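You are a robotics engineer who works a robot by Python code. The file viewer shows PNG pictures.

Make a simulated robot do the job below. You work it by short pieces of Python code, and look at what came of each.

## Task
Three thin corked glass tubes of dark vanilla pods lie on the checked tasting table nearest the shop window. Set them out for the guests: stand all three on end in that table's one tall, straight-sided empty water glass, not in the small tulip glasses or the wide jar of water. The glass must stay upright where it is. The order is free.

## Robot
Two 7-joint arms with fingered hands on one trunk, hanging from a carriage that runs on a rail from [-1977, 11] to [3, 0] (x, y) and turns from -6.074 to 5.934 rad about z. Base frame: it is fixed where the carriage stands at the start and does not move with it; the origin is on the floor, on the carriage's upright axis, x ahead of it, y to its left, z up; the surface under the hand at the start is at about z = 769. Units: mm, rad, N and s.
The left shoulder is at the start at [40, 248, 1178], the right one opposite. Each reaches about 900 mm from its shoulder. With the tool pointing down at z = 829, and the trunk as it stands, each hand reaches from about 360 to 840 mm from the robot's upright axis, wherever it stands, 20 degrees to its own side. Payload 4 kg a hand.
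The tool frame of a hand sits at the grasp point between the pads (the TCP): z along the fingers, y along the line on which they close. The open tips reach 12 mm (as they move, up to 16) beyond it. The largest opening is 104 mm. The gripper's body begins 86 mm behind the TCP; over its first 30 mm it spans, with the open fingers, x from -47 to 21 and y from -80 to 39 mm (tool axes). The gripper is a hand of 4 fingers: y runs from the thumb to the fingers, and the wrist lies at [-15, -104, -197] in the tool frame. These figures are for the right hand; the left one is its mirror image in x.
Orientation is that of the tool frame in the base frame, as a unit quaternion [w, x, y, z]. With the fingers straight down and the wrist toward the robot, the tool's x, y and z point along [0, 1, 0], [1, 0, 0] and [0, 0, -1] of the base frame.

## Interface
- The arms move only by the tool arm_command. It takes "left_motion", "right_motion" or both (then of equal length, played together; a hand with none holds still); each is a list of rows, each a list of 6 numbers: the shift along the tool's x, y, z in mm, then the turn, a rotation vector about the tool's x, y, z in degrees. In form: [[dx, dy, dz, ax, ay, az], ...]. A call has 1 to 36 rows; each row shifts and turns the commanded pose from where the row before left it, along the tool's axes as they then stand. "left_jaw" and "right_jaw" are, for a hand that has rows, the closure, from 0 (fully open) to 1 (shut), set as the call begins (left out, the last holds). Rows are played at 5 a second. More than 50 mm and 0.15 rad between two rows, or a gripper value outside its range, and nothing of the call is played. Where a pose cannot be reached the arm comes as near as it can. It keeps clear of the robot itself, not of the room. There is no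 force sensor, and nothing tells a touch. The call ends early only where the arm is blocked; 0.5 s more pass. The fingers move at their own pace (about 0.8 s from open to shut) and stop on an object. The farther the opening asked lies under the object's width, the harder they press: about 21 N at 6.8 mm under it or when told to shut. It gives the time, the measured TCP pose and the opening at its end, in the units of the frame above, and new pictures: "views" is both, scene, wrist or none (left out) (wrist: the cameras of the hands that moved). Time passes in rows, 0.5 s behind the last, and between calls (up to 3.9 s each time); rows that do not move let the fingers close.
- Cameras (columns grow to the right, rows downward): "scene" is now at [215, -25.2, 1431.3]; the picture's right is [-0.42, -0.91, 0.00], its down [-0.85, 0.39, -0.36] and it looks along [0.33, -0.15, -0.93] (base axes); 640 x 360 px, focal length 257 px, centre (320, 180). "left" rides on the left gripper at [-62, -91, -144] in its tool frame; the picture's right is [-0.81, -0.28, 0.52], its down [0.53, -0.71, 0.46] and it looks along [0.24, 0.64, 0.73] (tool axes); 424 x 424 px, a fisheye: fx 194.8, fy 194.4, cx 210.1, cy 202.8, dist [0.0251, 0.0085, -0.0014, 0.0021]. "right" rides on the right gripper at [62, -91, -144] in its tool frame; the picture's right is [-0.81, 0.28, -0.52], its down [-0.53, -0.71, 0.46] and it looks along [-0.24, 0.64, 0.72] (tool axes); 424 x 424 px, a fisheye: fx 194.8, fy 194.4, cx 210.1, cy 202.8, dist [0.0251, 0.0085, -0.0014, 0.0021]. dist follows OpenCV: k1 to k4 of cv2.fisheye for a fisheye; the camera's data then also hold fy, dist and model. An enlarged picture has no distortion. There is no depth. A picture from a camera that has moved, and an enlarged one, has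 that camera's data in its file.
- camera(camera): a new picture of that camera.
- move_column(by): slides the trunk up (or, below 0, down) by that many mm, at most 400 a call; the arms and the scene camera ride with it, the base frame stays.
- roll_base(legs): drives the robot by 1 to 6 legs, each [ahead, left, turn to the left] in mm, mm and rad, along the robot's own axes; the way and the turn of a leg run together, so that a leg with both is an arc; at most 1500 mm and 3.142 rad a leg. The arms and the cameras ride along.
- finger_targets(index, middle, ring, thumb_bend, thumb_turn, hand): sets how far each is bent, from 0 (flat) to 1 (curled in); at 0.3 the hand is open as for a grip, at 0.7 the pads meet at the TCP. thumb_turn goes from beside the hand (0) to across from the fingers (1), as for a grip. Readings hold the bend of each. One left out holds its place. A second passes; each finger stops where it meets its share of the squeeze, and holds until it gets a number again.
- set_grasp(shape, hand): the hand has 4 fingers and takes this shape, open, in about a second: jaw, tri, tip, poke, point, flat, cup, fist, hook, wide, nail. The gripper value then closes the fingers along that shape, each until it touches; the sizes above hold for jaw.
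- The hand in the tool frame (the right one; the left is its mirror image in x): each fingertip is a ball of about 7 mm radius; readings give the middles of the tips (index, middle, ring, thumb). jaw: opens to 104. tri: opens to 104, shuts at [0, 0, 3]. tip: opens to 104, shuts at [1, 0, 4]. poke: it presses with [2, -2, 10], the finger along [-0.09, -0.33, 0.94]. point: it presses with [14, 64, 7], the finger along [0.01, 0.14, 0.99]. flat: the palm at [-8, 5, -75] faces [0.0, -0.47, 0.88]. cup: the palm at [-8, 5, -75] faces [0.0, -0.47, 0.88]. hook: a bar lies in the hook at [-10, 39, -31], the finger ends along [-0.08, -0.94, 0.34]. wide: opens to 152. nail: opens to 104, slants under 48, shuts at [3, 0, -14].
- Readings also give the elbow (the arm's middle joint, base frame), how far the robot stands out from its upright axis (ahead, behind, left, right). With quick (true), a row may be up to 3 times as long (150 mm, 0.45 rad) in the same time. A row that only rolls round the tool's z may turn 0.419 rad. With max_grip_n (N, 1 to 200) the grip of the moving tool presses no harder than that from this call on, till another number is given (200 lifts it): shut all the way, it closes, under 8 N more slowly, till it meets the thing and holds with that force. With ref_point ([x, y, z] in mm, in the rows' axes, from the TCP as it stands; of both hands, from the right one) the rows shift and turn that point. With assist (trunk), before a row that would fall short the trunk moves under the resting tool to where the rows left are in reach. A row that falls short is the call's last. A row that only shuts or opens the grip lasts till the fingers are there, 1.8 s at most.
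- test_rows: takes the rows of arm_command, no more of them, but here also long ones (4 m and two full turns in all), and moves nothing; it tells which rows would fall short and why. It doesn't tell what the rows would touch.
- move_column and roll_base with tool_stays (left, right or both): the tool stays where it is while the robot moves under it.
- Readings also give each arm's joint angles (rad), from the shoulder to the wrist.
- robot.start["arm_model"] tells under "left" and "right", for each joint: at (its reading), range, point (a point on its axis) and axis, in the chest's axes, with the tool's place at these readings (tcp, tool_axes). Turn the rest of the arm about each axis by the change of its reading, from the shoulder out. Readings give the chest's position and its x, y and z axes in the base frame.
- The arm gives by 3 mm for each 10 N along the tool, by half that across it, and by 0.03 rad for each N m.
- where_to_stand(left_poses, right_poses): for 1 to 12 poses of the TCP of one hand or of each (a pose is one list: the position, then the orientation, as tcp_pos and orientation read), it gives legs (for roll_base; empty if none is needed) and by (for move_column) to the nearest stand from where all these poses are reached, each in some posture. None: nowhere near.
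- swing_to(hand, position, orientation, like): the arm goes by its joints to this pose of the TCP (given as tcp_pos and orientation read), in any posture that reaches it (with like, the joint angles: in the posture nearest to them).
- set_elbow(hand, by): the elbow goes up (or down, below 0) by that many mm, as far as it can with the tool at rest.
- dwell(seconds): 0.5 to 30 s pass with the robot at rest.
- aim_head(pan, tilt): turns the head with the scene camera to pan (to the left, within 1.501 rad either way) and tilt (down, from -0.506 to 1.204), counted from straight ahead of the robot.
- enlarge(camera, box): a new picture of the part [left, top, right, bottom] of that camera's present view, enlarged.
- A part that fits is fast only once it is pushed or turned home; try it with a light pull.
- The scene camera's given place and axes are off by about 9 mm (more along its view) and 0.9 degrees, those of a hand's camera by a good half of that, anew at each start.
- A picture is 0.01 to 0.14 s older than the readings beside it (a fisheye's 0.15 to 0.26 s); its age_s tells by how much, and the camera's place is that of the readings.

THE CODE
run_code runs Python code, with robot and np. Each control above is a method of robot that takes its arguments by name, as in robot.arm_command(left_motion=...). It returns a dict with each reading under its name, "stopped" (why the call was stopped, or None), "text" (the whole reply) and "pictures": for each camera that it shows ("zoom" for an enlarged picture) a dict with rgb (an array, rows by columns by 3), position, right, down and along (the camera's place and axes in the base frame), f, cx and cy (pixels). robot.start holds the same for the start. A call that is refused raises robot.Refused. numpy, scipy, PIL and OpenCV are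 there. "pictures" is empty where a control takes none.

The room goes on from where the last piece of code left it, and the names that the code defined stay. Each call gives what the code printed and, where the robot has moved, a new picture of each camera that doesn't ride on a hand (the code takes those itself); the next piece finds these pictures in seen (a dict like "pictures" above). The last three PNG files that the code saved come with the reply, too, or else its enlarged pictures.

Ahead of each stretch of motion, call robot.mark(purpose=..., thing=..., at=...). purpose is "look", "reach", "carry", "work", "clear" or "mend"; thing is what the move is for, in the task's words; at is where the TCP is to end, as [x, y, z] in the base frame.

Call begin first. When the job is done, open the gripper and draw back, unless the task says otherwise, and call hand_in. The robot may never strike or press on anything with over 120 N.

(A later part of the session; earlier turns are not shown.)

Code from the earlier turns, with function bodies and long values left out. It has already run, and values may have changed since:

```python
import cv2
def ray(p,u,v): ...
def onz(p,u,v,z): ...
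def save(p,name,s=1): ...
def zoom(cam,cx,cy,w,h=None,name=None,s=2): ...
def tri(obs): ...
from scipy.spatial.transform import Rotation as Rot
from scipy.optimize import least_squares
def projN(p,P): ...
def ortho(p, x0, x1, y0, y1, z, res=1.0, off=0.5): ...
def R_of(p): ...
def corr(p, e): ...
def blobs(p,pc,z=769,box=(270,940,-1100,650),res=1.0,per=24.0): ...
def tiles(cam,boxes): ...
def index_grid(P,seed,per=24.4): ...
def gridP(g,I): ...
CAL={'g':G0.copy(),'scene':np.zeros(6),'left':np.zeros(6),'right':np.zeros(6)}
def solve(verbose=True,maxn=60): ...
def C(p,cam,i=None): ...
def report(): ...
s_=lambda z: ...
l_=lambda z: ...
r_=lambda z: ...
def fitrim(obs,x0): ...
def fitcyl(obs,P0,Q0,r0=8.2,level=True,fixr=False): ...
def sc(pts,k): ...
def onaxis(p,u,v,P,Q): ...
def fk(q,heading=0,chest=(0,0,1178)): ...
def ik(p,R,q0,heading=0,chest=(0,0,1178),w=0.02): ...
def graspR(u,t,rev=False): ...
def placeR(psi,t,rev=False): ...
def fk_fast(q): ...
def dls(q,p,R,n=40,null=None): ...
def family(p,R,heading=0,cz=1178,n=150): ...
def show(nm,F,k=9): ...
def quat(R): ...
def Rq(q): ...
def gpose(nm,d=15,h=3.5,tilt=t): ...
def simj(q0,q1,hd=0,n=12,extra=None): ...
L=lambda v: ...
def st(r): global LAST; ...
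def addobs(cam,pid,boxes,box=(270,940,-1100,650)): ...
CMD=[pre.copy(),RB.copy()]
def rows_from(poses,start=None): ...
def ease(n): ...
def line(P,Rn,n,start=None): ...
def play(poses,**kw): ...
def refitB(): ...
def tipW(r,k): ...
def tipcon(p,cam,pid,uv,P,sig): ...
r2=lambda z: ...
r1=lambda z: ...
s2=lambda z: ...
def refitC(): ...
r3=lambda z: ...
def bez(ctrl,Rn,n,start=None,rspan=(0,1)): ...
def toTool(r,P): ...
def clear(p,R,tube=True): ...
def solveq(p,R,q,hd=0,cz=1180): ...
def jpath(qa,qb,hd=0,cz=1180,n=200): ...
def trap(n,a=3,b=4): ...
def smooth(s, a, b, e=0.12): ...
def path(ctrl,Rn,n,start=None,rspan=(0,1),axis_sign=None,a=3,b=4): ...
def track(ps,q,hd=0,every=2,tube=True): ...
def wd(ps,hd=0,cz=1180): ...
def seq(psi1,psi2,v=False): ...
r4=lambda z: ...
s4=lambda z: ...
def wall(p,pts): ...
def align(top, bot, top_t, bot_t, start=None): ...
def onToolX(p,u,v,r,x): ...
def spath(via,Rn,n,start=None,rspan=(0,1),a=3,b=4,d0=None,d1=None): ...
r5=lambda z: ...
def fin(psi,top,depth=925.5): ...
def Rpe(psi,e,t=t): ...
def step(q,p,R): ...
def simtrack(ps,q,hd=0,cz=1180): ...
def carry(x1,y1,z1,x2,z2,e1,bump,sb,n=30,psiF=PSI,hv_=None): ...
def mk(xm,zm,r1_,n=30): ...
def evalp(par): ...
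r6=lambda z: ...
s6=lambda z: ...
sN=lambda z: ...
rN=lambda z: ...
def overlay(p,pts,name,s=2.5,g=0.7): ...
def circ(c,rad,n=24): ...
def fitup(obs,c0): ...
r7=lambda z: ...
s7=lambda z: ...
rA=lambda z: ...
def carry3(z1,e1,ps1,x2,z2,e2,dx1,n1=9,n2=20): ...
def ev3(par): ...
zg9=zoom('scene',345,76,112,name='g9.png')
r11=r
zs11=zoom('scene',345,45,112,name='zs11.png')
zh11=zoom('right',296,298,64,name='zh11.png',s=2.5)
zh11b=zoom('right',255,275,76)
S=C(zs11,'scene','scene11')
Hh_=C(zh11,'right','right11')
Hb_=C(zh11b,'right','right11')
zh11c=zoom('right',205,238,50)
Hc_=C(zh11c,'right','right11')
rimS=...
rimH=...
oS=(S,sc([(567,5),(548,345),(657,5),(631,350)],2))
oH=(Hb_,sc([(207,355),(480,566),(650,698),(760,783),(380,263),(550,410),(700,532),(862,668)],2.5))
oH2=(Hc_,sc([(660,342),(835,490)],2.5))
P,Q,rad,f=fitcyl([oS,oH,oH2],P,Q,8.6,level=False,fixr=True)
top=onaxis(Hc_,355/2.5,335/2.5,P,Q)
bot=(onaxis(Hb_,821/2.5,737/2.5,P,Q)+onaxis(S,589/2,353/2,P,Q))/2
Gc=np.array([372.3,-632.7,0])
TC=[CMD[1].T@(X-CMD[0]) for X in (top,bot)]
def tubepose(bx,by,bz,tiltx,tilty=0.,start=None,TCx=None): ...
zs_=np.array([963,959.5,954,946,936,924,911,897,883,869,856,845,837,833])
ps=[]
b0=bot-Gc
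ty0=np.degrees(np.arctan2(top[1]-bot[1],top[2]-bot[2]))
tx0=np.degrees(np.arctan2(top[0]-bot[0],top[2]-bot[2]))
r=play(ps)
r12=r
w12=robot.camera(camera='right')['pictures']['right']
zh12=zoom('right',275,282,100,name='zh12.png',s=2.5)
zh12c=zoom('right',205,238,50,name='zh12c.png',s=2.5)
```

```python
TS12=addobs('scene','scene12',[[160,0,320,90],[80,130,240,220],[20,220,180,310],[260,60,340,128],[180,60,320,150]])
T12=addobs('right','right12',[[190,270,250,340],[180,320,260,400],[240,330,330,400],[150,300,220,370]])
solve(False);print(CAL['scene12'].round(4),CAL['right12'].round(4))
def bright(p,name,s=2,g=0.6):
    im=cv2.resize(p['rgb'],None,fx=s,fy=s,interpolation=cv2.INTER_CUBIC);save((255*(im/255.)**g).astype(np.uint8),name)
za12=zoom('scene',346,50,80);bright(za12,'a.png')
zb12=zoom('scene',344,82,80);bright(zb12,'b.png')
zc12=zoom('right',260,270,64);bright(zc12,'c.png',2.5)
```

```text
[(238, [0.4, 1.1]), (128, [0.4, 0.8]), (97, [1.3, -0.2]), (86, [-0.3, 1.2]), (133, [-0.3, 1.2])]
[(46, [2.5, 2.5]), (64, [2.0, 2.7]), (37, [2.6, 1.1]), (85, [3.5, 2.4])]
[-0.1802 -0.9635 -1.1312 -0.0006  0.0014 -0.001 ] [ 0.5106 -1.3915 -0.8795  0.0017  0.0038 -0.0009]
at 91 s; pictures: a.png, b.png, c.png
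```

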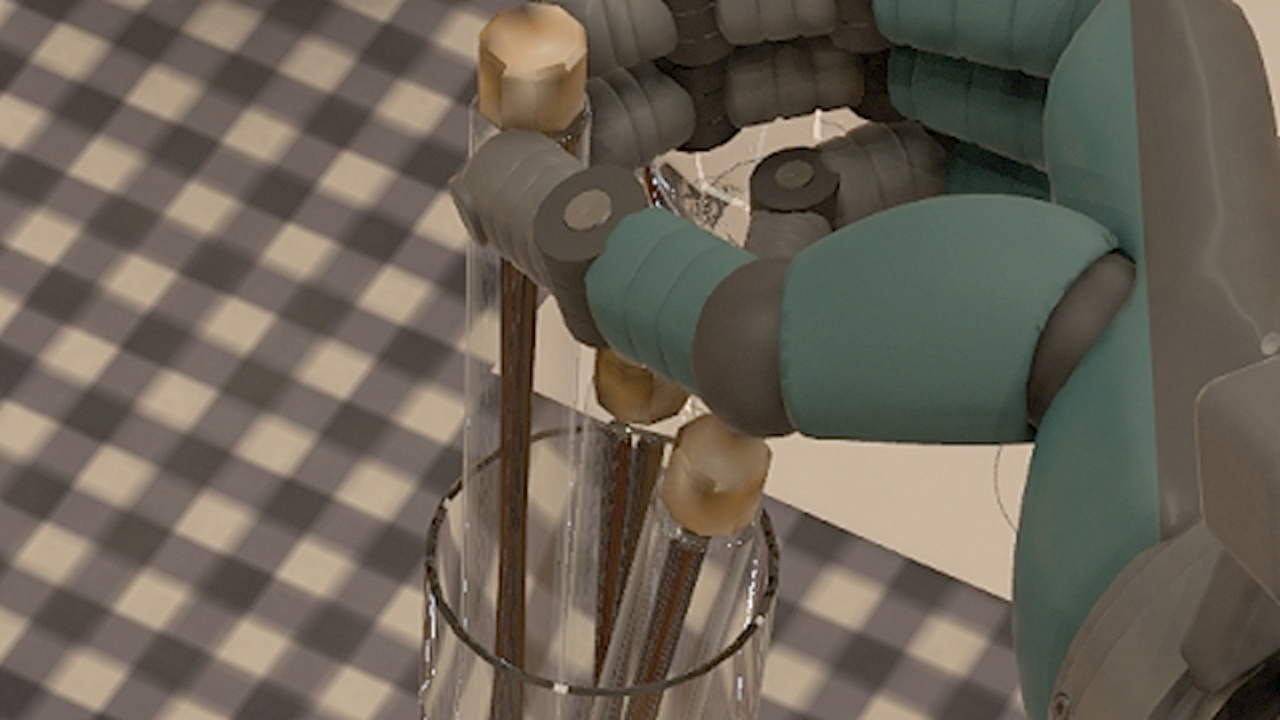

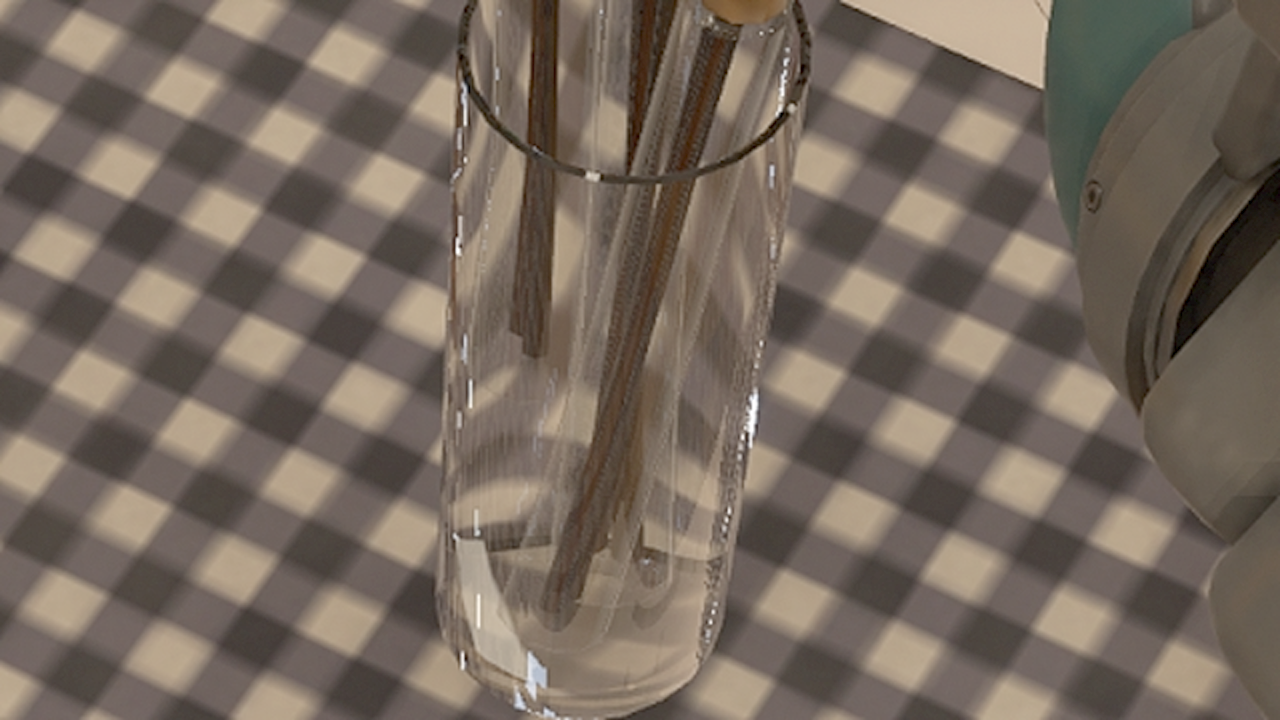

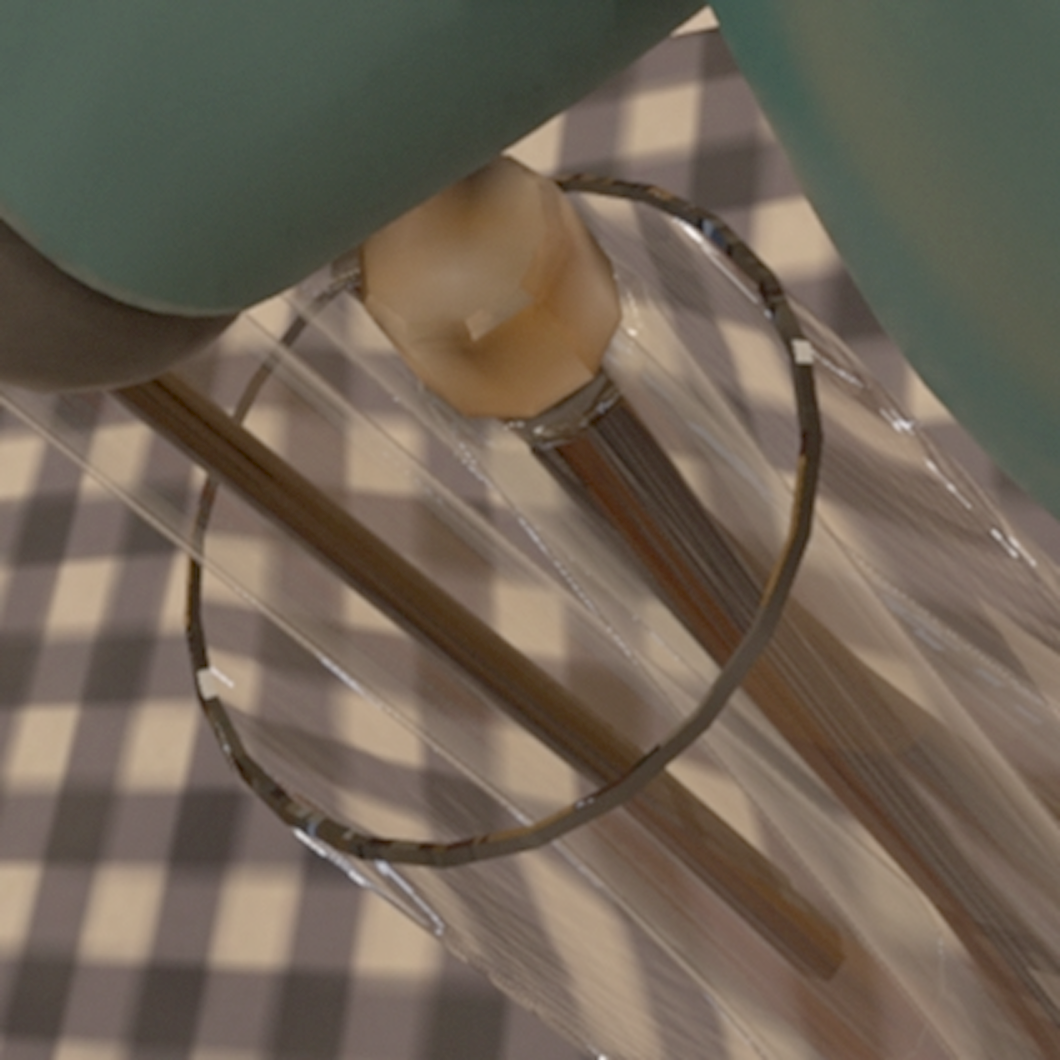

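```python
r=r12
A_=C(za12,'scene','scene12');B_=C(zb12,'scene','scene12');Cc=C(zc12,'right','right12');Hc_=C(zh12c,'right','right12');Hw=C(zh12,'right','right12')
rimS=(A_,sc([(430,560),(445,503),(490,458),(545,433),(768,525),(773,570),(760,620),(710,665),(620,692),(560,688),(490,660),(445,612)],2))
rimH=(Cc,sc([(192,590),(210,490),(255,385),(300,325),(590,183),(680,208),(745,255),(803,350),(813,430),(800,530),(765,620),(715,700),(640,775),(540,835),(440,855),(350,840),(260,785),(208,683)],2.5))
print('both',fitrim([rimS,rimH],[372,-632,905.7,28]))
for nm,rr in (('S',rimS),('H',rimH)):
    X=np.array([onz(rr[0],u,v,905.7)[:2] for u,v in rr[1]]);s=least_squares(lambda x:np.linalg.norm(X-x[:2],axis=1)-x[2],[372,-632,28]);print(nm,s.x.round(1),np.abs(s.fun).max().round(2))
print('T2 top',tri([(A_,722/2,452/2),(Cc,455/2.5,255/2.5)]),onz(A_,722/2,452/2,937).round(1),onz(Cc,455/2.5,255/2.5,937).round(1))
print('T1 cork base',onz(A_,641/2,385/2,927).round(1))
oS=(A_,sc([(471,115),(463,480),(460,620),(590,120),(580,400),(571,580)],2))
oH=(Cc,sc([(5,400),(200,555),(360,690),(520,820),(700,985),(248,312),(420,450),(560,560)],2.5))
oH2=(Hc_,sc([(605,352),(780,505)],2.5))
P,Q,rad,f=fitcyl([oS,oH,oH2],CMD[0]+CMD[1]@TC[0],CMD[0]+CMD[1]@TC[1],8.6,level=False,fixr=False);print(rad,f.round(2))
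top=onaxis(Hc_,293/2.5,337/2.5,P,Q);topS=onaxis(A_,533/2,40/2,P,Q);u_=(P-Q)/np.linalg.norm(P-Q);bot=(top+topS)/2-160*u_
print(top.round(1),topS.round(1),bot.round(1),'planned',(CMD[0]+CMD[1]@TC[0]).round(1),(CMD[0]+CMD[1]@TC[1]).round(1))
print('tool',[toTool(r,X).round(1) for X in (top,bot)])
# T2 shaft
o2S=(A_,sc([(664,500),(610,660),(757,545),(715,690)],2));o2S2=(B_,sc([(560,400),(515,560),(690,330),(610,620)],2))
o2H=(Cc,sc([(430,400),(530,530),(630,655),(800,850),(640,320),(800,510),(900,650),(1040,830)],2.5))
P2,Q2,rad,f=fitcyl([o2S,o2H],[356,-622,937],[368,-622,778],8.6,level=False,fixr=True);print(P2.round(1),Q2.round(1),rad,f.round(2))
```

```text
both (array([ 373.30604045, -632.65312086,  906.65841927,   28.05898807]), np.float64(0.5389128967870249))
S [ 373.5 -633.2   28.1] 0.27
H [ 374.2 -633.5   28.2] 0.3
T2 top (array([ 354.4, -631.3,  937.9]), [0.2, 0.2]) [ 354.6 -632.   937. ] [ 355.2 -632.2  937. ]
T1 cork base [ 376.2 -648.   927. ]
9.074086736859336 [-0.41  0.05  0.24 -0.21  0.11 -0.09 -0.33 -0.5  -0.15 -0.11  1.21 -0.24  0.4   1.11 -0.5  -0.59]
[ 393.4 -634.2  994.7] [ 393.2 -634.1  991.1] [ 384.  -629.7  833.2] planned [ 391.  -632.8  991.9] [ 384.3 -633.1  833. ]
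tool [array([15.6,  0.7,  3.6]), array([-143.7,  -12.1,   29. ])]
[ 352.3 -628.8  936.7] [ 374.7 -628.1  778.5] 8.48151121040161 [-0.55  0.43 -0.33  0.64 -0.75 -0.27  0.01 -0.37 -1.2  -0.15 -0.41 -0.01 -0.59]
at 91 s; pictures: none, as the robot has not moved
```

```python
zd12=zoom('scene',341,94,54);bright(zd12,'a.png',2,0.7)
ze12=zoom('right',300,303,56);bright(ze12,'c.png',2.5,0.7)
for nm,(u,v) in {'T2 bot':(558,620),'T1 bot':(625,575)}.items(): print(nm,(onz(B_,u/2,v/2,778)-[372.3,-632.7,0]).round(1))
im=cv2.resize(zd12['rgb'],None,fx=2,fy=2,interpolation=cv2.INTER_CUBIC)
g=cv2.cvtColor(im,cv2.COLOR_RGB2GRAY).astype(np.float32);hp=g-cv2.GaussianBlur(g,(0,0),6)
save(np.repeat(np.clip(128+hp*9,0,255).astype(np.uint8)[...,None],3,2),'b.png')
```

```text
T2 bot [ -1.1  12.7 778. ]
T1 bot [ -7.3  -2.9 778. ]
at 91 s; pictures: a.png, c.png, b.png
```

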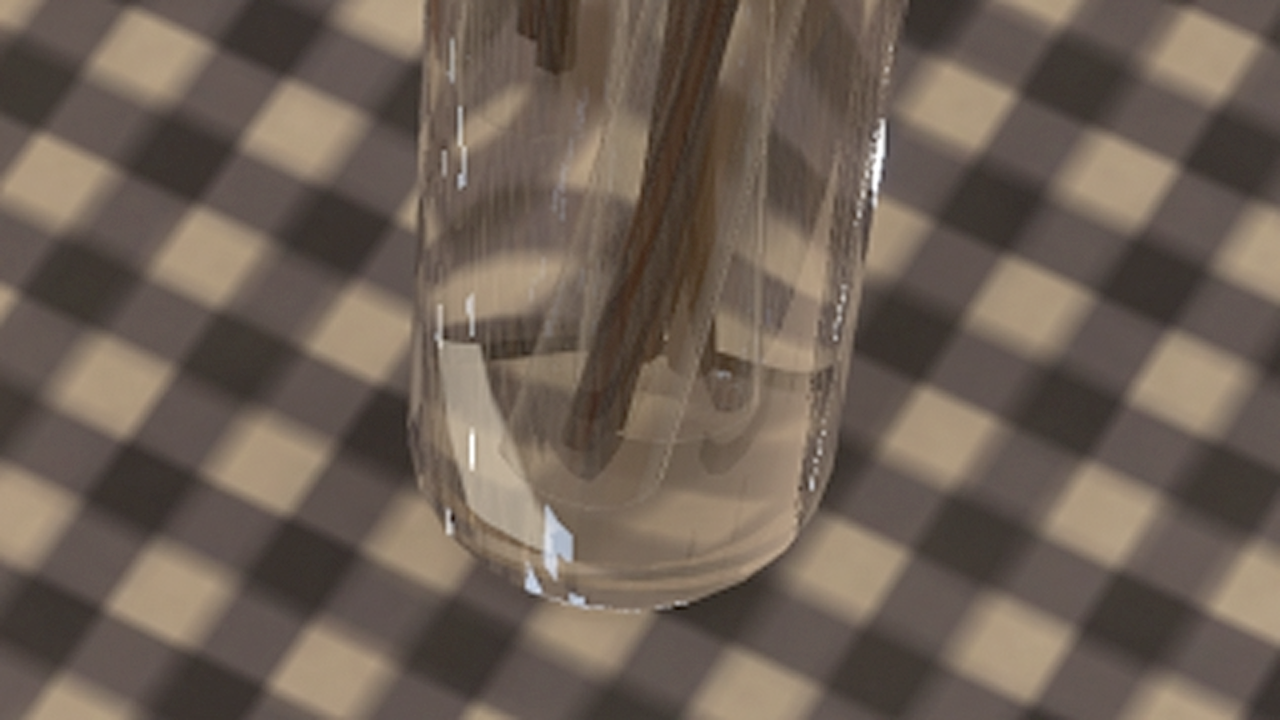

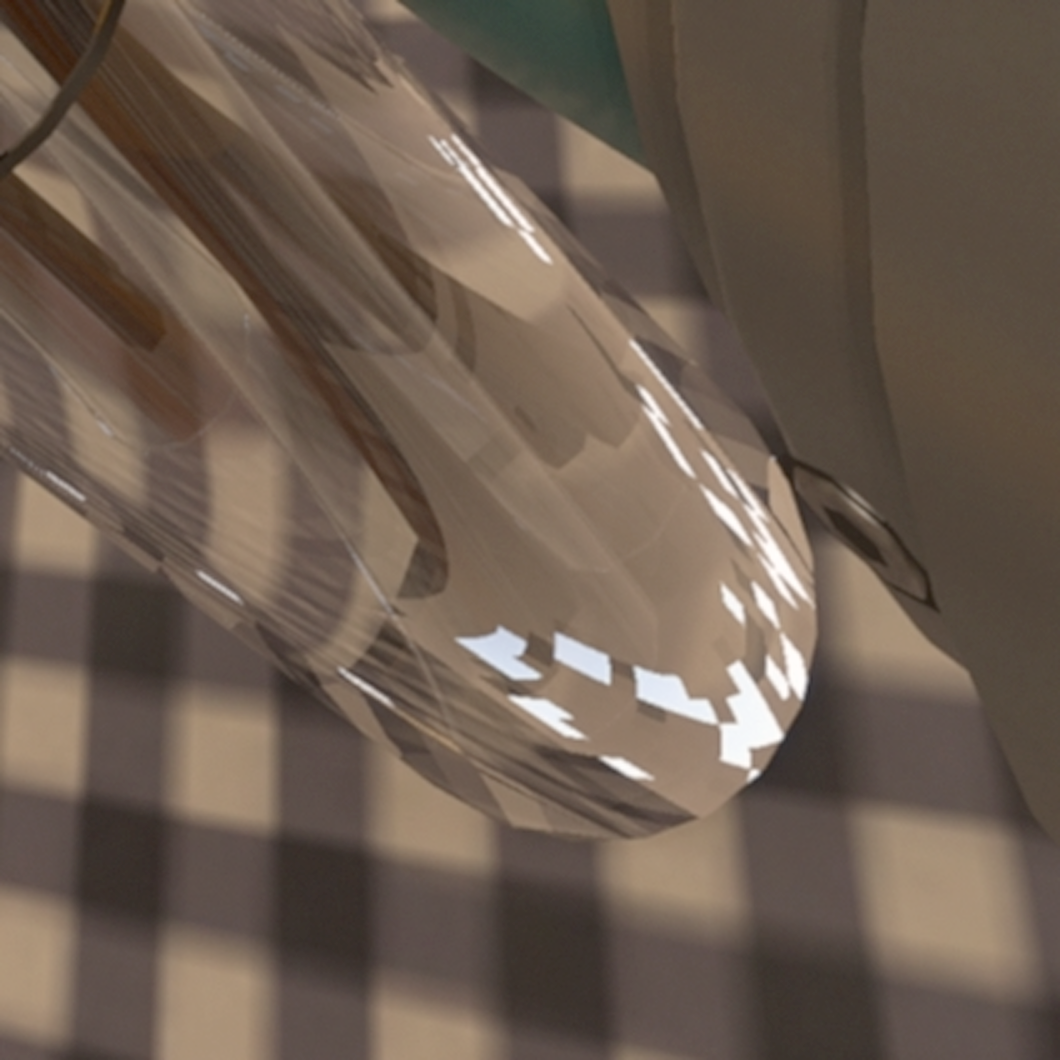

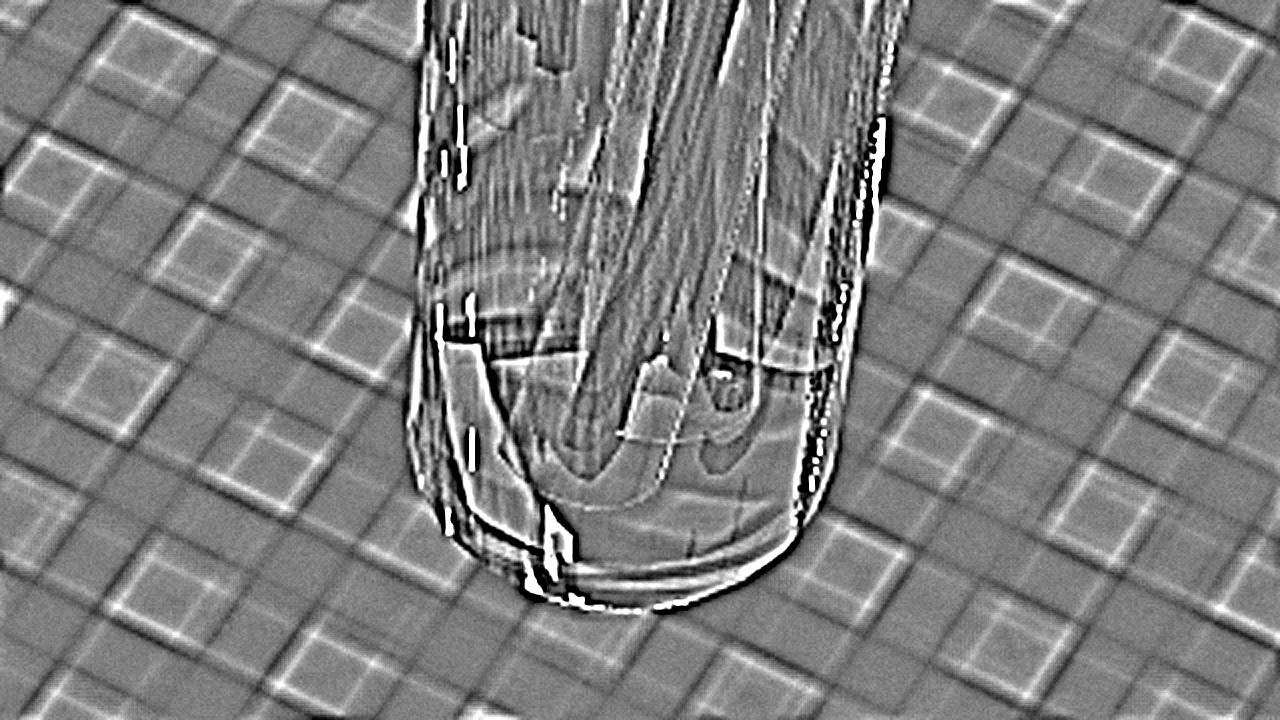

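```python
D_=C(zd12,'scene','scene12');E_=C(ze12,'right','right12');G0c=np.array([372.3,-632.7,0])
for nm,(u,v) in {'T2 bot':(587,453),'T1 bot':(679,385)}.items(): print(nm,[(onz(D_,u/2,v/2,zz)-G0c).round(1) for zz in (778,781)])
foot=[(408,440),(420,495),(450,545),(530,595),(620,610),(690,601),(760,570),(805,530),(836,475)]
for zz in (767,770):
    X=np.array([onz(D_,u/2,v/2,zz)[:2] for u,v in foot]);s=least_squares(lambda x:np.linalg.norm(X-x[:2],axis=1)-x[2],[372,-632,28]);print('foot S',zz,s.x.round(1),np.abs(s.fun).max().round(2))
    X=np.array([onz(E_,u/2.5,v/2.5,zz)[:2] for u,v in [(400,755),(505,822),(620,838),(700,818),(760,775),(803,705),(815,635),(808,530)]]);s=least_squares(lambda x:np.linalg.norm(X-x[:2],axis=1)-x[2],[372,-632,28]);print('foot H',zz,s.x.round(1),np.abs(s.fun).max().round(2))
print('T1 bot H',(onz(E_,600/2.5,490/2.5,778)-G0c).round(1),'T2 bot H',(onz(E_,575/2.5,655/2.5,778)-G0c).round(1))
print('held bot', onaxis(E_,165/2.5,365/2.5,P,Q)-G0c, onz(E_,165/2.5,365/2.5,833)-G0c)
# earlier foot, before the insertion
g9=C(zg9,'scene','scene9')
X=np.array([onz(g9,u/2,v/2,767)[:2] for u,v in [(497,612),(505,640),(520,662),(555,680),(595,686),(630,681),(660,667),(682,648),(693,622)]]);s=least_squares(lambda x:np.linalg.norm(X-x[:2],axis=1)-x[2],[372,-632,28]);print('foot before',s.x.round(1),np.abs(s.fun).max().round(2))
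overlay(D_,[(circ([372.3,-632.7,767],28.5,48),(0,255,0)),(circ(bot,8.6),(255,0,0))],'ov.png',2)
overlay(g9,[(circ([372.3,-632.7,767],28.5,48),(0,255,0)),(circ([372.3,-632.7,905.8],28.1,48),(0,255,0))],'ov2.png',2)
```

```text
T2 bot [array([ -0.2,  11.8, 778. ]), array([ -1.2,  14. , 781. ])]
T1 bot [array([ -5.5,  -3.5, 778. ]), array([ -6.4,  -1.3, 781. ])]
foot S 767 [ 373.4 -634.2   28.5] 0.57
foot H 767 [ 373.4 -633.5   28.4] 0.24
foot S 770 [ 372.5 -632.    28.3] 0.57
foot H 770 [ 372.2 -632.5   28.1] 0.24
T1 bot H [-10.4  -3.1 778. ] T2 bot H [ -6.3  13.4 778. ]
held bot [ 11.4299469    3.0909672  828.67458681] [ 10.68765743   7.27428968 833.        ]
foot before [ 372.2 -632.6   27.6] 0.84
at 91 s; pictures: ov.png, ov2.png
```

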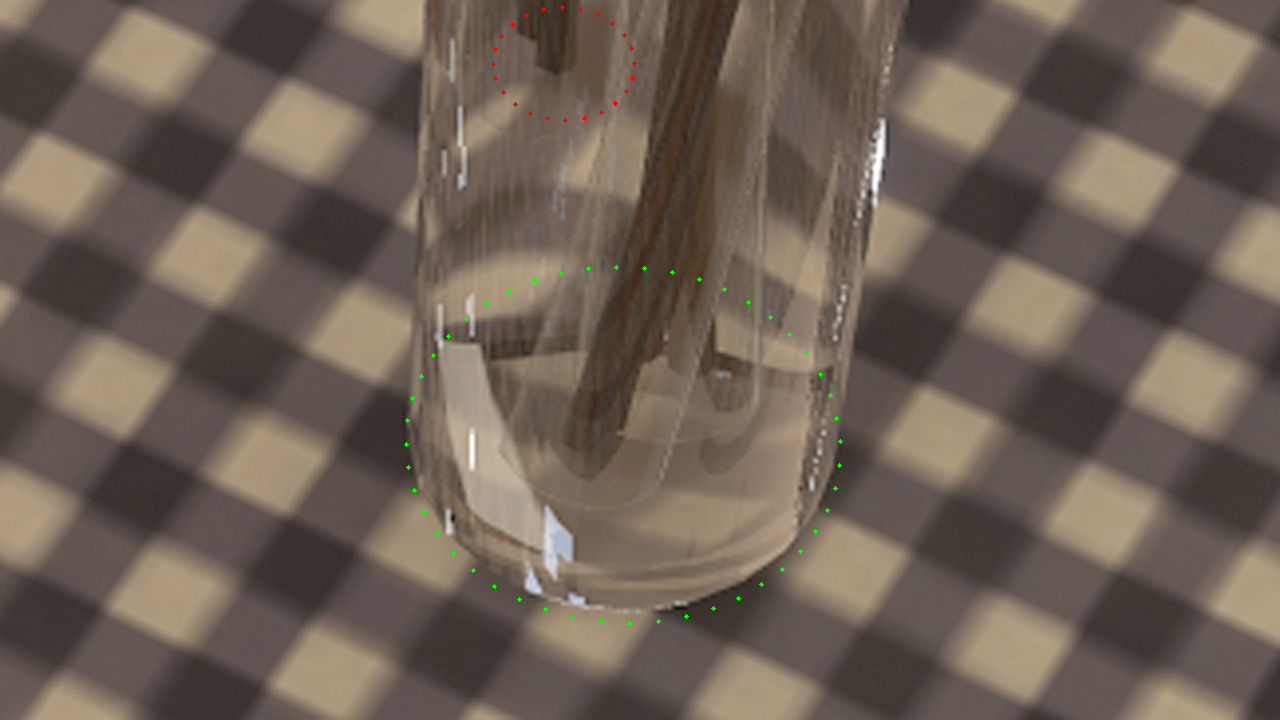

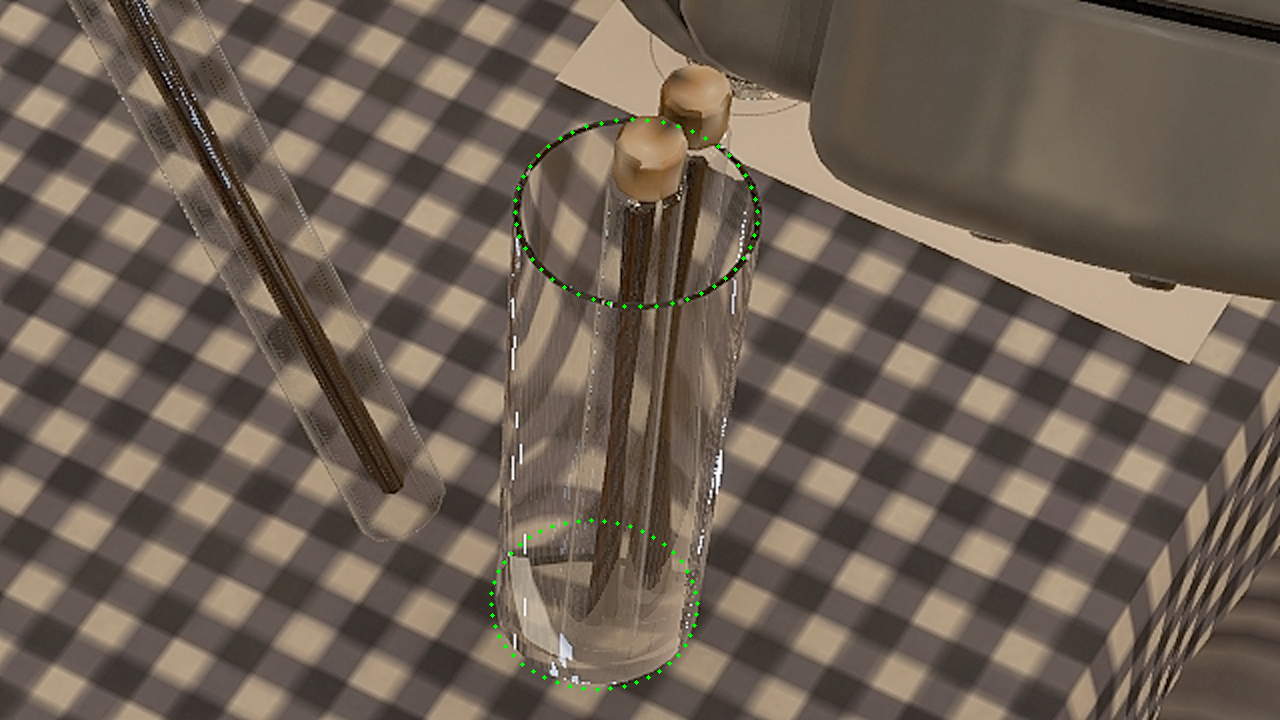

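```python
zk=zoom('right',228,215,90);bright(zk,'c.png',2.5,0.6)
zm=zoom('scene',356,38,96);bright(zm,'a.png',2,0.6)
```

```text
at 91 s; pictures: c.png, a.png
```

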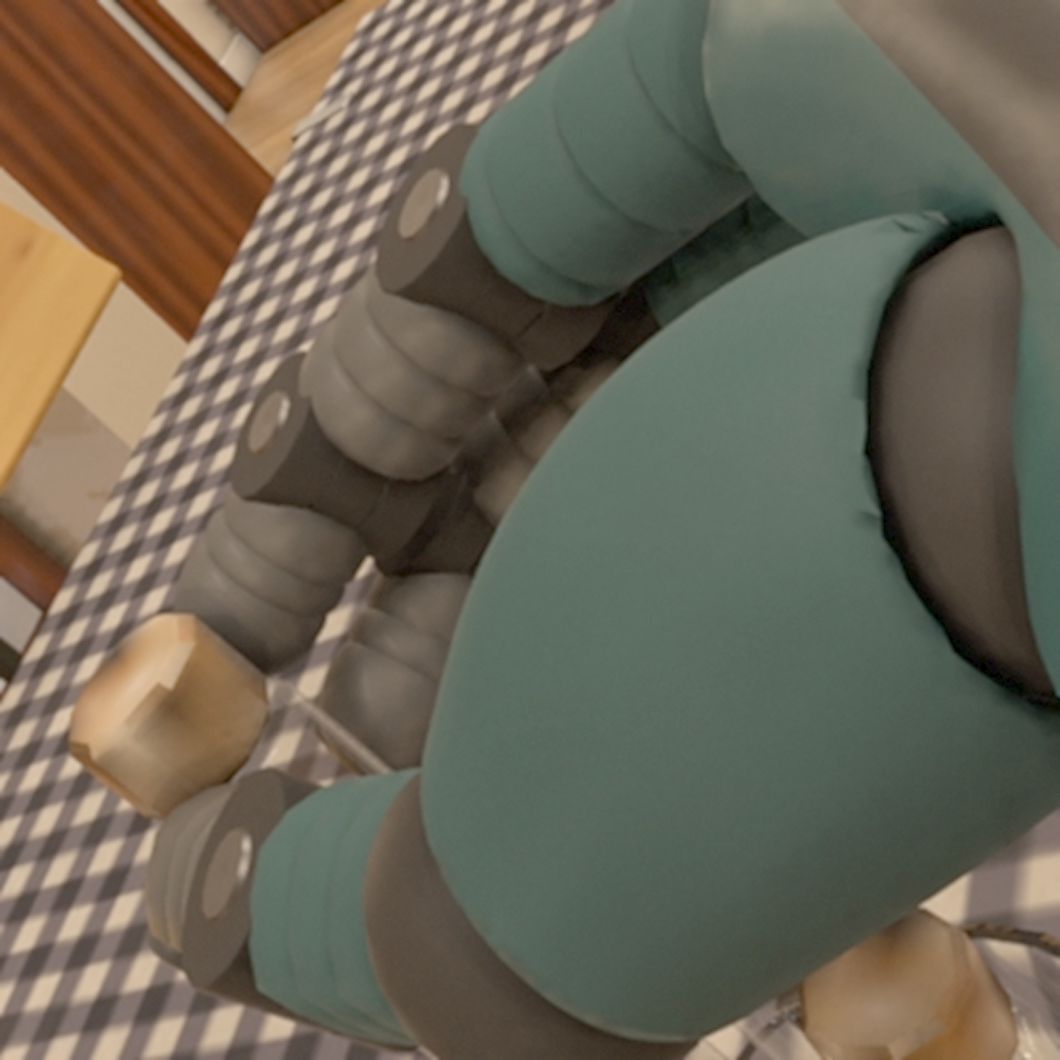

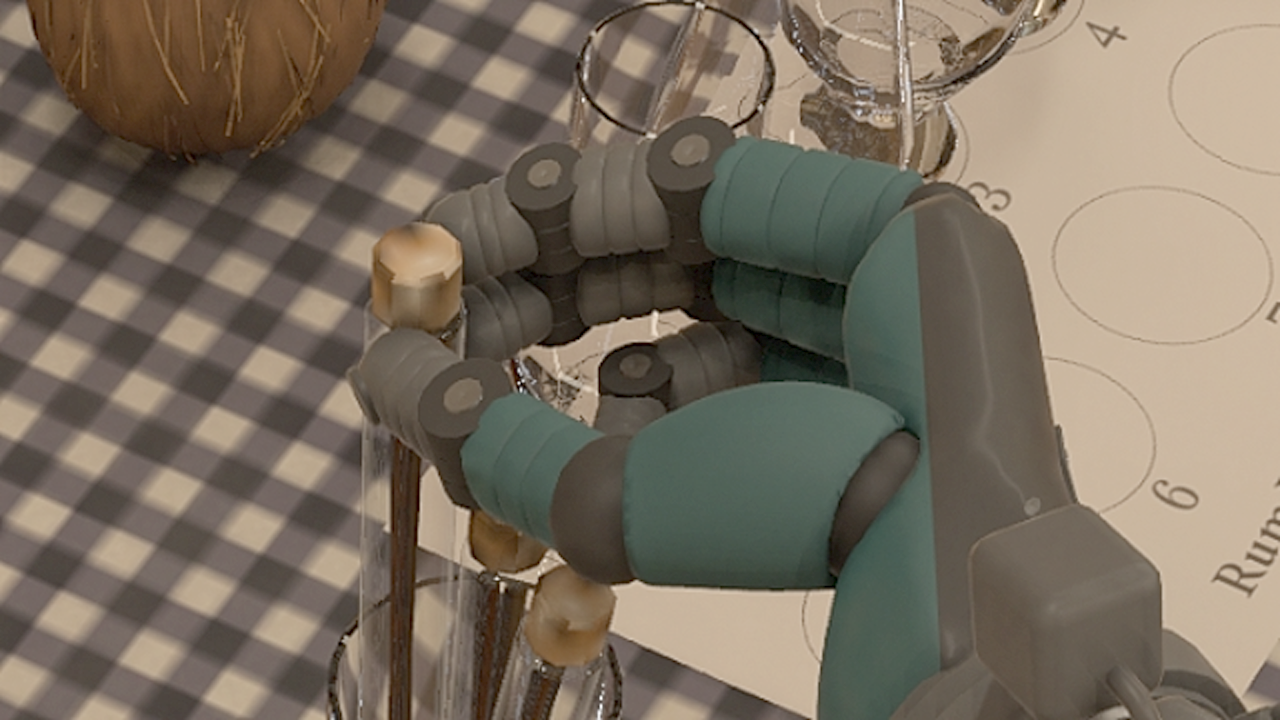

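```python
K_=C(zk,'right','right12');M_=C(zm,'scene','scene12');r=r12
for nm,s_,h_ in [('cork',(417,252),(135,688)),('idxDIP',(543,174),(267,422)),('idxPIP',(690,150),(423,203)),('thIP',(462,397),(228,872))]:
    X,e=tri([(M_,s_[0]/2,s_[1]/2),(K_,h_[0]/2.5,h_[1]/2.5)]);print(nm,toTool(r,X).round(1),e,(X-G0c).round(1))
for x in (-4,0,4):print('thMCP',x,onToolX(M_,622/2,508/2,r,x).round(1),onToolX(K_,590/2.5,895/2.5,r,x).round(1))
for x in (-4,0,4):print('thCMC',x,onToolX(M_,900/2,500/2,r,x).round(1))
print('ringDIP',[onToolX(M_,634/2,367/2,r,x).round(1) for x in (-16,-18,-20)])
o,d=ray(M_,622/2,508/2);print('mm per px',np.linalg.norm(o-np.array(r['right_tcp_pos']))/M_['f']/2)
```

```text
cork [14.7 -1.4  2.3] [0.6, 0.6] [ 19.7   0.5 994. ]
idxDIP [ 16.7  19.3 -12. ] [0.9, 0.9] [   6.2  -19.9 1000.1]
idxPIP [ 19.2  27.3 -36.4] [0.8, 0.8] [ -17.1  -27.5 1008.1]
thIP [  8.8 -24.1 -18.1] [1.1, 1.1] [ -1.5  23.1 991.4]
thMCP -4 [ -4.  -28.6 -49.2] [ -4.  -26.9 -45.4]
thMCP 0 [  0.  -32.8 -51.8] [  0.  -31.2 -51.8]
thMCP 4 [  4.  -37.  -54.4] [  4.  -35.5 -58.3]
thCMC -4 [ -4.  -14.5 -93.6]
thCMC 0 [  0.  -18.8 -95.8]
thCMC 4 [  4.  -23.2 -97.9]
ringDIP [array([-16. ,  16.2, -27. ]), array([-18. ,  18.5, -25.7]), array([-20. ,  20.7, -24.3])]
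mm per px 0.20294439201647685
at 91 s; pictures: none, as the robot has not moved
```

```python
Gc=np.array([373.4,-633.3,0])
Rm_=Rq(r12['right_orientation']);pm_=np.array(r12['right_tcp_pos'])
top=np.array([392.6,-633.2,993.3]);bot=np.array([383.8,-629.7,832.5])
TC=[CMD[1].T@(X-CMD[0]) for X in (top,bot)];print([x.round(1) for x in TC])
def caps(ch,n=6):
    o=[]
    for (a,ra),(b,rb) in zip(ch[:-1],ch[1:]):
        for s in np.linspace(0,1,n):o.append(np.r_[np.array(a)*(1-s)+np.array(b)*s,ra*(1-s)+rb*s])
    return o
FI=caps([((8,12.7,4.1),7),((8.7,19.3,-12),7.7),((10.7,27.3,-36.4),8.6),((11,24,-78),10)])
FM=caps([((-7.5,11.1,4.3),7),((-8,19.5,-14),7.7),((-8,29,-40),8.8),((-8,26,-80),10)])
FT=caps([((.5,-12.9,1.7),7.5),((-.5,-24,-18),9.3),((-1,-30,-45),10.5)])+caps([((-1,-31,-51),14.5),((-1,-25,-75),20),((-1,-18,-95),18)])
FRc=caps([((-24.6,-3.9,-65.5),7),((-25,5,-50),7.7),((-26,30,-45),8.6),((-26,26,-80),10)])
FR78=caps([((-25.8,5.4,-26.8),7),((-26,18,-27),7.7),((-26,35,-45),8.6),((-26,26,-80),10)])
FRo=caps([((-28,60,0),7),((-28,58,-18),7.7),((-27,50,-42),8.6),((-26,26,-80),10)])
T1=(Gc+[-8,-3,778],Gc+[3.5,-15.6,937.3]);T2=(Gc+[-3,13,778],Gc+[-19,1.8,937.3])
def dcyl(W,T):
    u=T[1]-T[0];u=u/np.linalg.norm(u);d=W-T[1];a=d@u;rad=np.linalg.norm(d-np.outer(a,u),axis=1)
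    def f(da,dr):return np.where((da>0)&(dr>0),np.hypot(da,dr),np.maximum(da,dr))
    return np.minimum(f(a,rad-7.7),f(a+11,rad-8.6))
def drim(W):
    rr=np.linalg.norm(W[:,:2]-Gc[:2],axis=1);return np.hypot(np.maximum(0,np.abs(rr-26)-2.5),np.maximum(0,W[:,2]-906))
def segd(A,B):
    zz=np.linspace(max(A[0][2],B[0][2]),min(A[1][2],B[1][2]),30)
    f=lambda T:T[0]+np.outer((zz-T[0][2])/(T[1][2]-T[0][2]),T[1]-T[0])
    return np.linalg.norm(f(A)-f(B),axis=1).min()-17.2
def pose3(b,bz,rimp,psi):
    B=Gc+[b[0],b[1],bz];Rr=Gc+[rimp[0],rimp[1],906];R0=Rot.from_euler('z',psi).as_matrix()@CMD[1];p0=CMD[0]
    return align(p0+R0@TC[0],p0+R0@TC[1],Rr,B,start=(p0,R0))
def ev(pR,ring=FRc):
    p,R=pR;out={}
    for nm,F in (('I',FI),('M',FM),('T',FT),('R',ring)):
        F=np.array(F);W=p+F[:,:3]@R.T
        out[nm]=[round(float((x-F[:,3]).min()),1) for x in (dcyl(W,T1),dcyl(W,T2),drim(W))]
    Hh=(p+R@TC[1],p+R@TC[0]);out['tube']=[round(segd(Hh,T1),1),round(segd(Hh,T2),1)]
    return out
print(ev(CMD,FR78))
for psi in np.arange(-1.6,1.21,0.2):
    best=[]
    for az in range(-10,121,10):
        for rr in (9,11,13.5):
            for b in [(12.5,0),(11,-4),(9,0),(9,-3),(11,4)]:
                e=ev(pose3(b,782,(rr*np.cos(np.radians(az)),rr*np.sin(np.radians(az))),psi))
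                best.append((min(min(v[:2]) for k,v in e.items() if k!='tube') if min(e['tube'])>0 else -99,az,rr,b,e))
    best.sort(key=lambda o:-o[0]);print(round(psi,1),best[0])
```

```text
[array([13.9, -0.4,  2.9]), array([-144.8,  -11.2,   28.8])]
{'I': [44.6, 51.8, 74.9], 'M': [29.0, 36.3, 59.8], 'T': [40.3, 38.8, 66.6], 'R': [20.1, 17.3, 48.0], 'tube': [np.float64(0.9), np.float64(2.5)]}
-1.6 (2.2, 20, 13.5, (12.5, 0), {'I': [7.2, 3.8, 27.1], 'M': [6.5, 2.2, 10.7], 'T': [15.8, 26.7, 15.3], 'R': [58.0, 38.6, 25.2], 'tube': [np.float64(1.8), np.float64(3.2)]})
-1.4 (0.1, 30, 13.5, (12.5, 0), {'I': [7.4, 2.0, 26.7], 'M': [6.5, 0.1, 10.4], 'T': [18.2, 25.6, 15.1], 'R': [57.1, 35.2, 24.8], 'tube': [np.float64(1.9), np.float64(3.2)]})
-1.2 (-2.4, 50, 13.5, (12.5, 0), {'I': [10.0, -0.3, 25.6], 'M': [8.6, -2.4, 9.4], 'T': [21.3, 23.2, 14.5], 'R': [57.9, 34.5, 26.7], 'tube': [np.float64(1.6), np.float64(2.5)]})
-1.0 (-5.3, 50, 13.5, (12.5, 0), {'I': [7.4, -2.9, 26.2], 'M': [6.0, -5.3, 9.8], 'T': [22.3, 22.5, 14.3], 'R': [53.9, 29.7, 24.0], 'tube': [np.float64(1.6), np.float64(2.5)]})
-0.8 (-8.4, 70, 13.5, (12.5, 0), {'I': [9.4, -5.8, 25.3], 'M': [7.4, -8.4, 9.0], 'T': [24.5, 19.3, 13.6], 'R': [53.9, 30.2, 25.9], 'tube': [np.float64(1.0), np.float64(1.0)]})
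-0.6 (-10.2, 0, 13.5, (12.5, 0), {'I': [-6.4, -1.7, 26.7], 'M': [-10.2, -8.2, 13.1], 'T': [14.1, 19.1, 15.5], 'R': [36.3, 12.9, 11.6], 'tube': [np.float64(0.6), np.float64(3.2)]})
-0.4 (-7.2, 20, 13.5, (12.5, 0), {'I': [-5.3, -1.7, 28.0], 'M': [-7.2, -7.1, 13.2], 'T': [18.2, 17.9, 14.6], 'R': [34.7, 13.7, 12.3], 'tube': [np.float64(1.8), np.float64(3.2)]})
-0.2 (-5.9, 40, 11, (12.5, 0), {'I': [-3.8, -2.0, 29.2], 'M': [-5.9, -5.1, 12.4], 'T': [19.3, 13.0, 13.7], 'R': [35.2, 17.4, 14.8], 'tube': [np.float64(0.8), np.float64(2.8)]})
-0.0 (-4.4, 60, 11, (12.5, 0), {'I': [-1.6, -1.8, 29.1], 'M': [-4.4, -3.6, 12.3], 'T': [21.5, 10.2, 12.9], 'R': [33.7, 19.8, 15.9], 'tube': [np.float64(0.5), np.float64(1.7)]})
0.2 (-3.8, 70, 13.5, (12.5, 0), {'I': [-0.1, -0.7, 29.7], 'M': [-3.8, -2.4, 13.3], 'T': [24.4, 9.9, 12.4], 'R': [29.1, 19.3, 14.2], 'tube': [np.float64(1.0), np.float64(1.0)]})
0.4 (-7.7, 0, 13.5, (12.5, 0), {'I': [-3.4, 21.9, 24.9], 'M': [-6.9, 19.7, 9.7], 'T': [8.5, -7.7, 15.9], 'R': [24.8, 22.4, 13.1], 'tube': [np.float64(0.6), np.float64(3.2)]})
0.6 (-8.0, 20, 13.5, (12.5, 0), {'I': [-2.2, 21.7, 25.4], 'M': [-6.9, 19.6, 10.4], 'T': [11.5, -8.0, 15.2], 'R': [21.2, 23.7, 12.4], 'tube': [np.float64(1.8), np.float64(3.2)]})
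0.8 (-8.4, 40, 13.5, (12.5, 0), {'I': [-1.1, 20.8, 25.6], 'M': [-6.1, 18.6, 11.0], 'T': [14.0, -8.4, 14.5], 'R': [18.2, 25.5, 12.0], 'tube': [np.float64(1.8), np.float64(3.0)]})
1.0 (-8.3, 0, 13.5, (12.5, 0), {'I': [5.3, 30.2, 24.9], 'M': [3.9, 26.8, 9.5], 'T': [0.2, -8.3, 16.0], 'R': [25.3, 40.4, 19.4], 'tube': [np.float64(0.6), np.float64(3.2)]})
1.2 (-3.0, 0, 13.5, (12.5, 0), {'I': [8.3, 30.9, 24.9], 'M': [6.9, 27.7, 9.5], 'T': [-3.0, -2.8, 15.8], 'R': [27.0, 46.3, 22.0], 'tube': [np.float64(0.6), np.float64(3.2)]})
at 91 s; pictures: none, as the robot has not moved
```

```python
def minclr(pR,ring):
    e=ev(pR,ring);return min(min(v) for k,v in e.items() if k!='tube'),min(e['tube']),e
for ring,rn in ((FR78,'ring as is'),(FRc,'ring curled')):
  print(rn)
  for psi in (-0.6,-0.4,-0.2,0,0.2,0.4,0.6,0.8,1.0,1.2):
    best=[]
    for az in range(0,91,10):
        for rr in (10,13.5):
            for b in [(12.5,0),(11,-3),(10,1)]:
                rp=(rr*np.cos(np.radians(az)),rr*np.sin(np.radians(az)))
                if minclr(pose3(b,790,rp,psi),ring)[1]<0.3: continue
                z=830
                while z>778:
                    c,_,e=minclr(pose3(b,z,rp,psi),ring)
                    if c<1.5:break
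                    z-=max(0.5,c-1.5)
                best.append((round(z,1),az,rr,b,e))
    best.sort(key=lambda o:o[0]);print('  ',psi,best[0])
```

```text
ring as is
   -0.6 (804.3, 40, 13.5, (10, 1), {'I': [17.7, 17.7, 51.2], 'M': [5.5, 1.4, 34.6], 'T': [27.7, 26.8, 36.3], 'R': [28.1, 1.6, 17.8], 'tube': [np.float64(-0.0), np.float64(1.4)]})
   -0.4 (805.2, 50, 10, (12.5, 0), {'I': [17.5, 17.1, 50.2], 'M': [4.5, 1.1, 33.7], 'T': [26.2, 20.2, 36.3], 'R': [27.3, 2.1, 17.0], 'tube': [np.float64(0.2), np.float64(3.3)]})
   -0.2 (805.4, 70, 13.5, (12.5, 0), {'I': [20.5, 17.0, 50.3], 'M': [9.2, 1.0, 34.0], 'T': [32.6, 21.5, 35.4], 'R': [26.9, 2.7, 17.0], 'tube': [np.float64(0.8), np.float64(2.2)]})
   0 (805.7, 80, 13.5, (12.5, 0), {'I': [21.2, 17.2, 50.6], 'M': [9.6, 1.4, 34.4], 'T': [33.6, 19.2, 35.1], 'R': [24.2, 2.5, 17.1], 'tube': [np.float64(0.4), np.float64(1.0)]})
   0.2 (804.1, 0, 13.5, (12.5, 0), {'I': [16.9, 28.6, 47.1], 'M': [1.4, 18.4, 31.9], 'T': [16.0, 8.4, 37.8], 'R': [7.1, 2.5, 18.6], 'tube': [np.float64(0.6), np.float64(4.1)]})
   0.4 (802.9, 20, 13.5, (12.5, 0), {'I': [16.8, 27.5, 46.5], 'M': [1.0, 17.7, 31.4], 'T': [19.2, 6.8, 35.7], 'R': [3.7, 3.2, 18.0], 'tube': [np.float64(1.5), np.float64(4.0)]})
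   0.6 (801.9, 10, 13.5, (10, 1), {'I': [16.6, 32.3, 44.7], 'M': [1.2, 24.6, 29.4], 'T': [13.9, 4.1, 36.4], 'R': [1.7, 12.5, 17.1], 'tube': [np.float64(0.1), np.float64(1.3)]})
   0.8 (799.4, 0, 13.5, (12.5, 0), {'I': [15.1, 33.4, 42.3], 'M': [1.8, 27.7, 26.9], 'T': [7.9, 1.2, 33.4], 'R': [2.8, 20.4, 14.0], 'tube': [np.float64(0.6), np.float64(3.9)]})
   1.0 (798.8, 0, 13.5, (12.5, 0), {'I': [16.1, 34.2, 41.7], 'M': [4.6, 29.1, 26.3], 'T': [5.0, 1.1, 32.7], 'R': [4.1, 26.0, 13.9], 'tube': [np.float64(0.6), np.float64(3.8)]})
   1.2 (797.1, 0, 13.5, (12.5, 0), {'I': [16.4, 34.2, 40.0], 'M': [7.2, 29.9, 24.6], 'T': [1.3, 1.4, 30.9], 'R': [6.6, 31.1, 13.2], 'tube': [np.float64(0.6), np.float64(3.8)]})
ring curled
   -0.6 (803.1, 30, 13.5, (10, 1), {'I': [15.6, 17.2, 49.5], 'M': [2.6, 1.0, 34.2], 'T': [25.4, 26.7, 35.5], 'R': [42.9, 16.8, 28.2], 'tube': [np.float64(0.0), np.float64(1.4)]})
   -0.4 (802.4, 30, 13.5, (10, 1), {'I': [14.9, 17.3, 48.1], 'M': [1.1, 1.0, 34.1], 'T': [24.9, 24.1, 34.7], 'R': [38.0, 13.9, 26.8], 'tube': [np.float64(0.1), np.float64(1.4)]})
   -0.2 (801.7, 40, 13.5, (10, 1), {'I': [14.9, 17.0, 47.5], 'M': [1.2, 1.0, 33.5], 'T': [26.2, 21.2, 33.6], 'R': [35.0, 13.8, 26.1], 'tube': [np.float64(0.1), np.float64(1.3)]})
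   0 (801.3, 50, 13.5, (10, 1), {'I': [15.2, 17.0, 47.0], 'M': [1.2, 1.7, 33.3], 'T': [27.3, 18.2, 32.7], 'R': [31.8, 14.4, 25.7], 'tube': [np.float64(0.0), np.float64(1.2)]})
   0.2 (801.0, 60, 13.5, (12.5, 0), {'I': [15.5, 16.3, 46.7], 'M': [1.1, 2.0, 32.7], 'T': [28.4, 14.8, 31.2], 'R': [28.9, 16.3, 24.7], 'tube': [np.float64(1.1), np.float64(2.9)]})
   0.4 (800.9, 80, 13.5, (12.5, 0), {'I': [16.2, 15.1, 46.3], 'M': [2.2, 1.1, 32.4], 'T': [30.4, 12.0, 30.2], 'R': [27.6, 19.9, 25.3], 'tube': [np.float64(0.4), np.float64(0.8)]})
   0.6 (801.8, 80, 13.5, (12.5, 0), {'I': [17.0, 17.6, 46.6], 'M': [1.0, 5.2, 32.9], 'T': [29.7, 9.2, 31.0], 'R': [22.3, 19.9, 25.8], 'tube': [np.float64(0.4), np.float64(0.9)]})
   0.8 (799.1, 10, 13.5, (10, 1), {'I': [15.3, 33.1, 41.8], 'M': [1.4, 27.2, 26.5], 'T': [9.9, 1.3, 33.8], 'R': [22.2, 31.1, 25.9], 'tube': [np.float64(0.2), np.float64(1.2)]})
   1.0 (798.5, 10, 13.5, (10, 1), {'I': [16.4, 34.2, 41.1], 'M': [4.6, 29.0, 25.8], 'T': [6.7, 1.1, 33.3], 'R': [22.6, 37.5, 26.8], 'tube': [np.float64(0.2), np.float64(1.2)]})
   1.2 (797.1, 0, 13.5, (12.5, 0), {'I': [16.4, 34.2, 40.0], 'M': [7.2, 29.9, 24.6], 'T': [1.3, 1.4, 30.9], 'R': [26.4, 45.9, 29.0], 'tube': [np.float64(0.6), np.float64(3.8)]})
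at 91 s; pictures: none, as the robot has not moved
```

```python
r=robot.finger_targets(ring=1.0,hand='right');st(r)
zh13c=zoom('right',205,238,50,name='zh13c.png',s=2.5)
zs13=zoom('scene',346,50,80);bright(zs13,'a.png')
```

```text
stopped None | t 92.3 | tcp [386.6, -633.8, 981.3] [0.02, 0.779, 0.016, 0.626] w 11.2
  q [0.248, 0.648, -0.281, 1.834, -0.129, -0.611, 2.213] elbow [-143.7, -436.0, 929.2] chest [-0.3, 0.5, 1179.3] base [1.2, -1.9, -0.61]
  tips [[8.0, 12.7, 4.1], [-7.5, 11.1, 4.3], [-27.3, -1.6, -33.6], [0.5, -12.9, 1.7]] bend [0.66, 0.67, 0.82, 0.65, 1.0]
at 92 s; pictures: scene, zh13c.png, a.png
```

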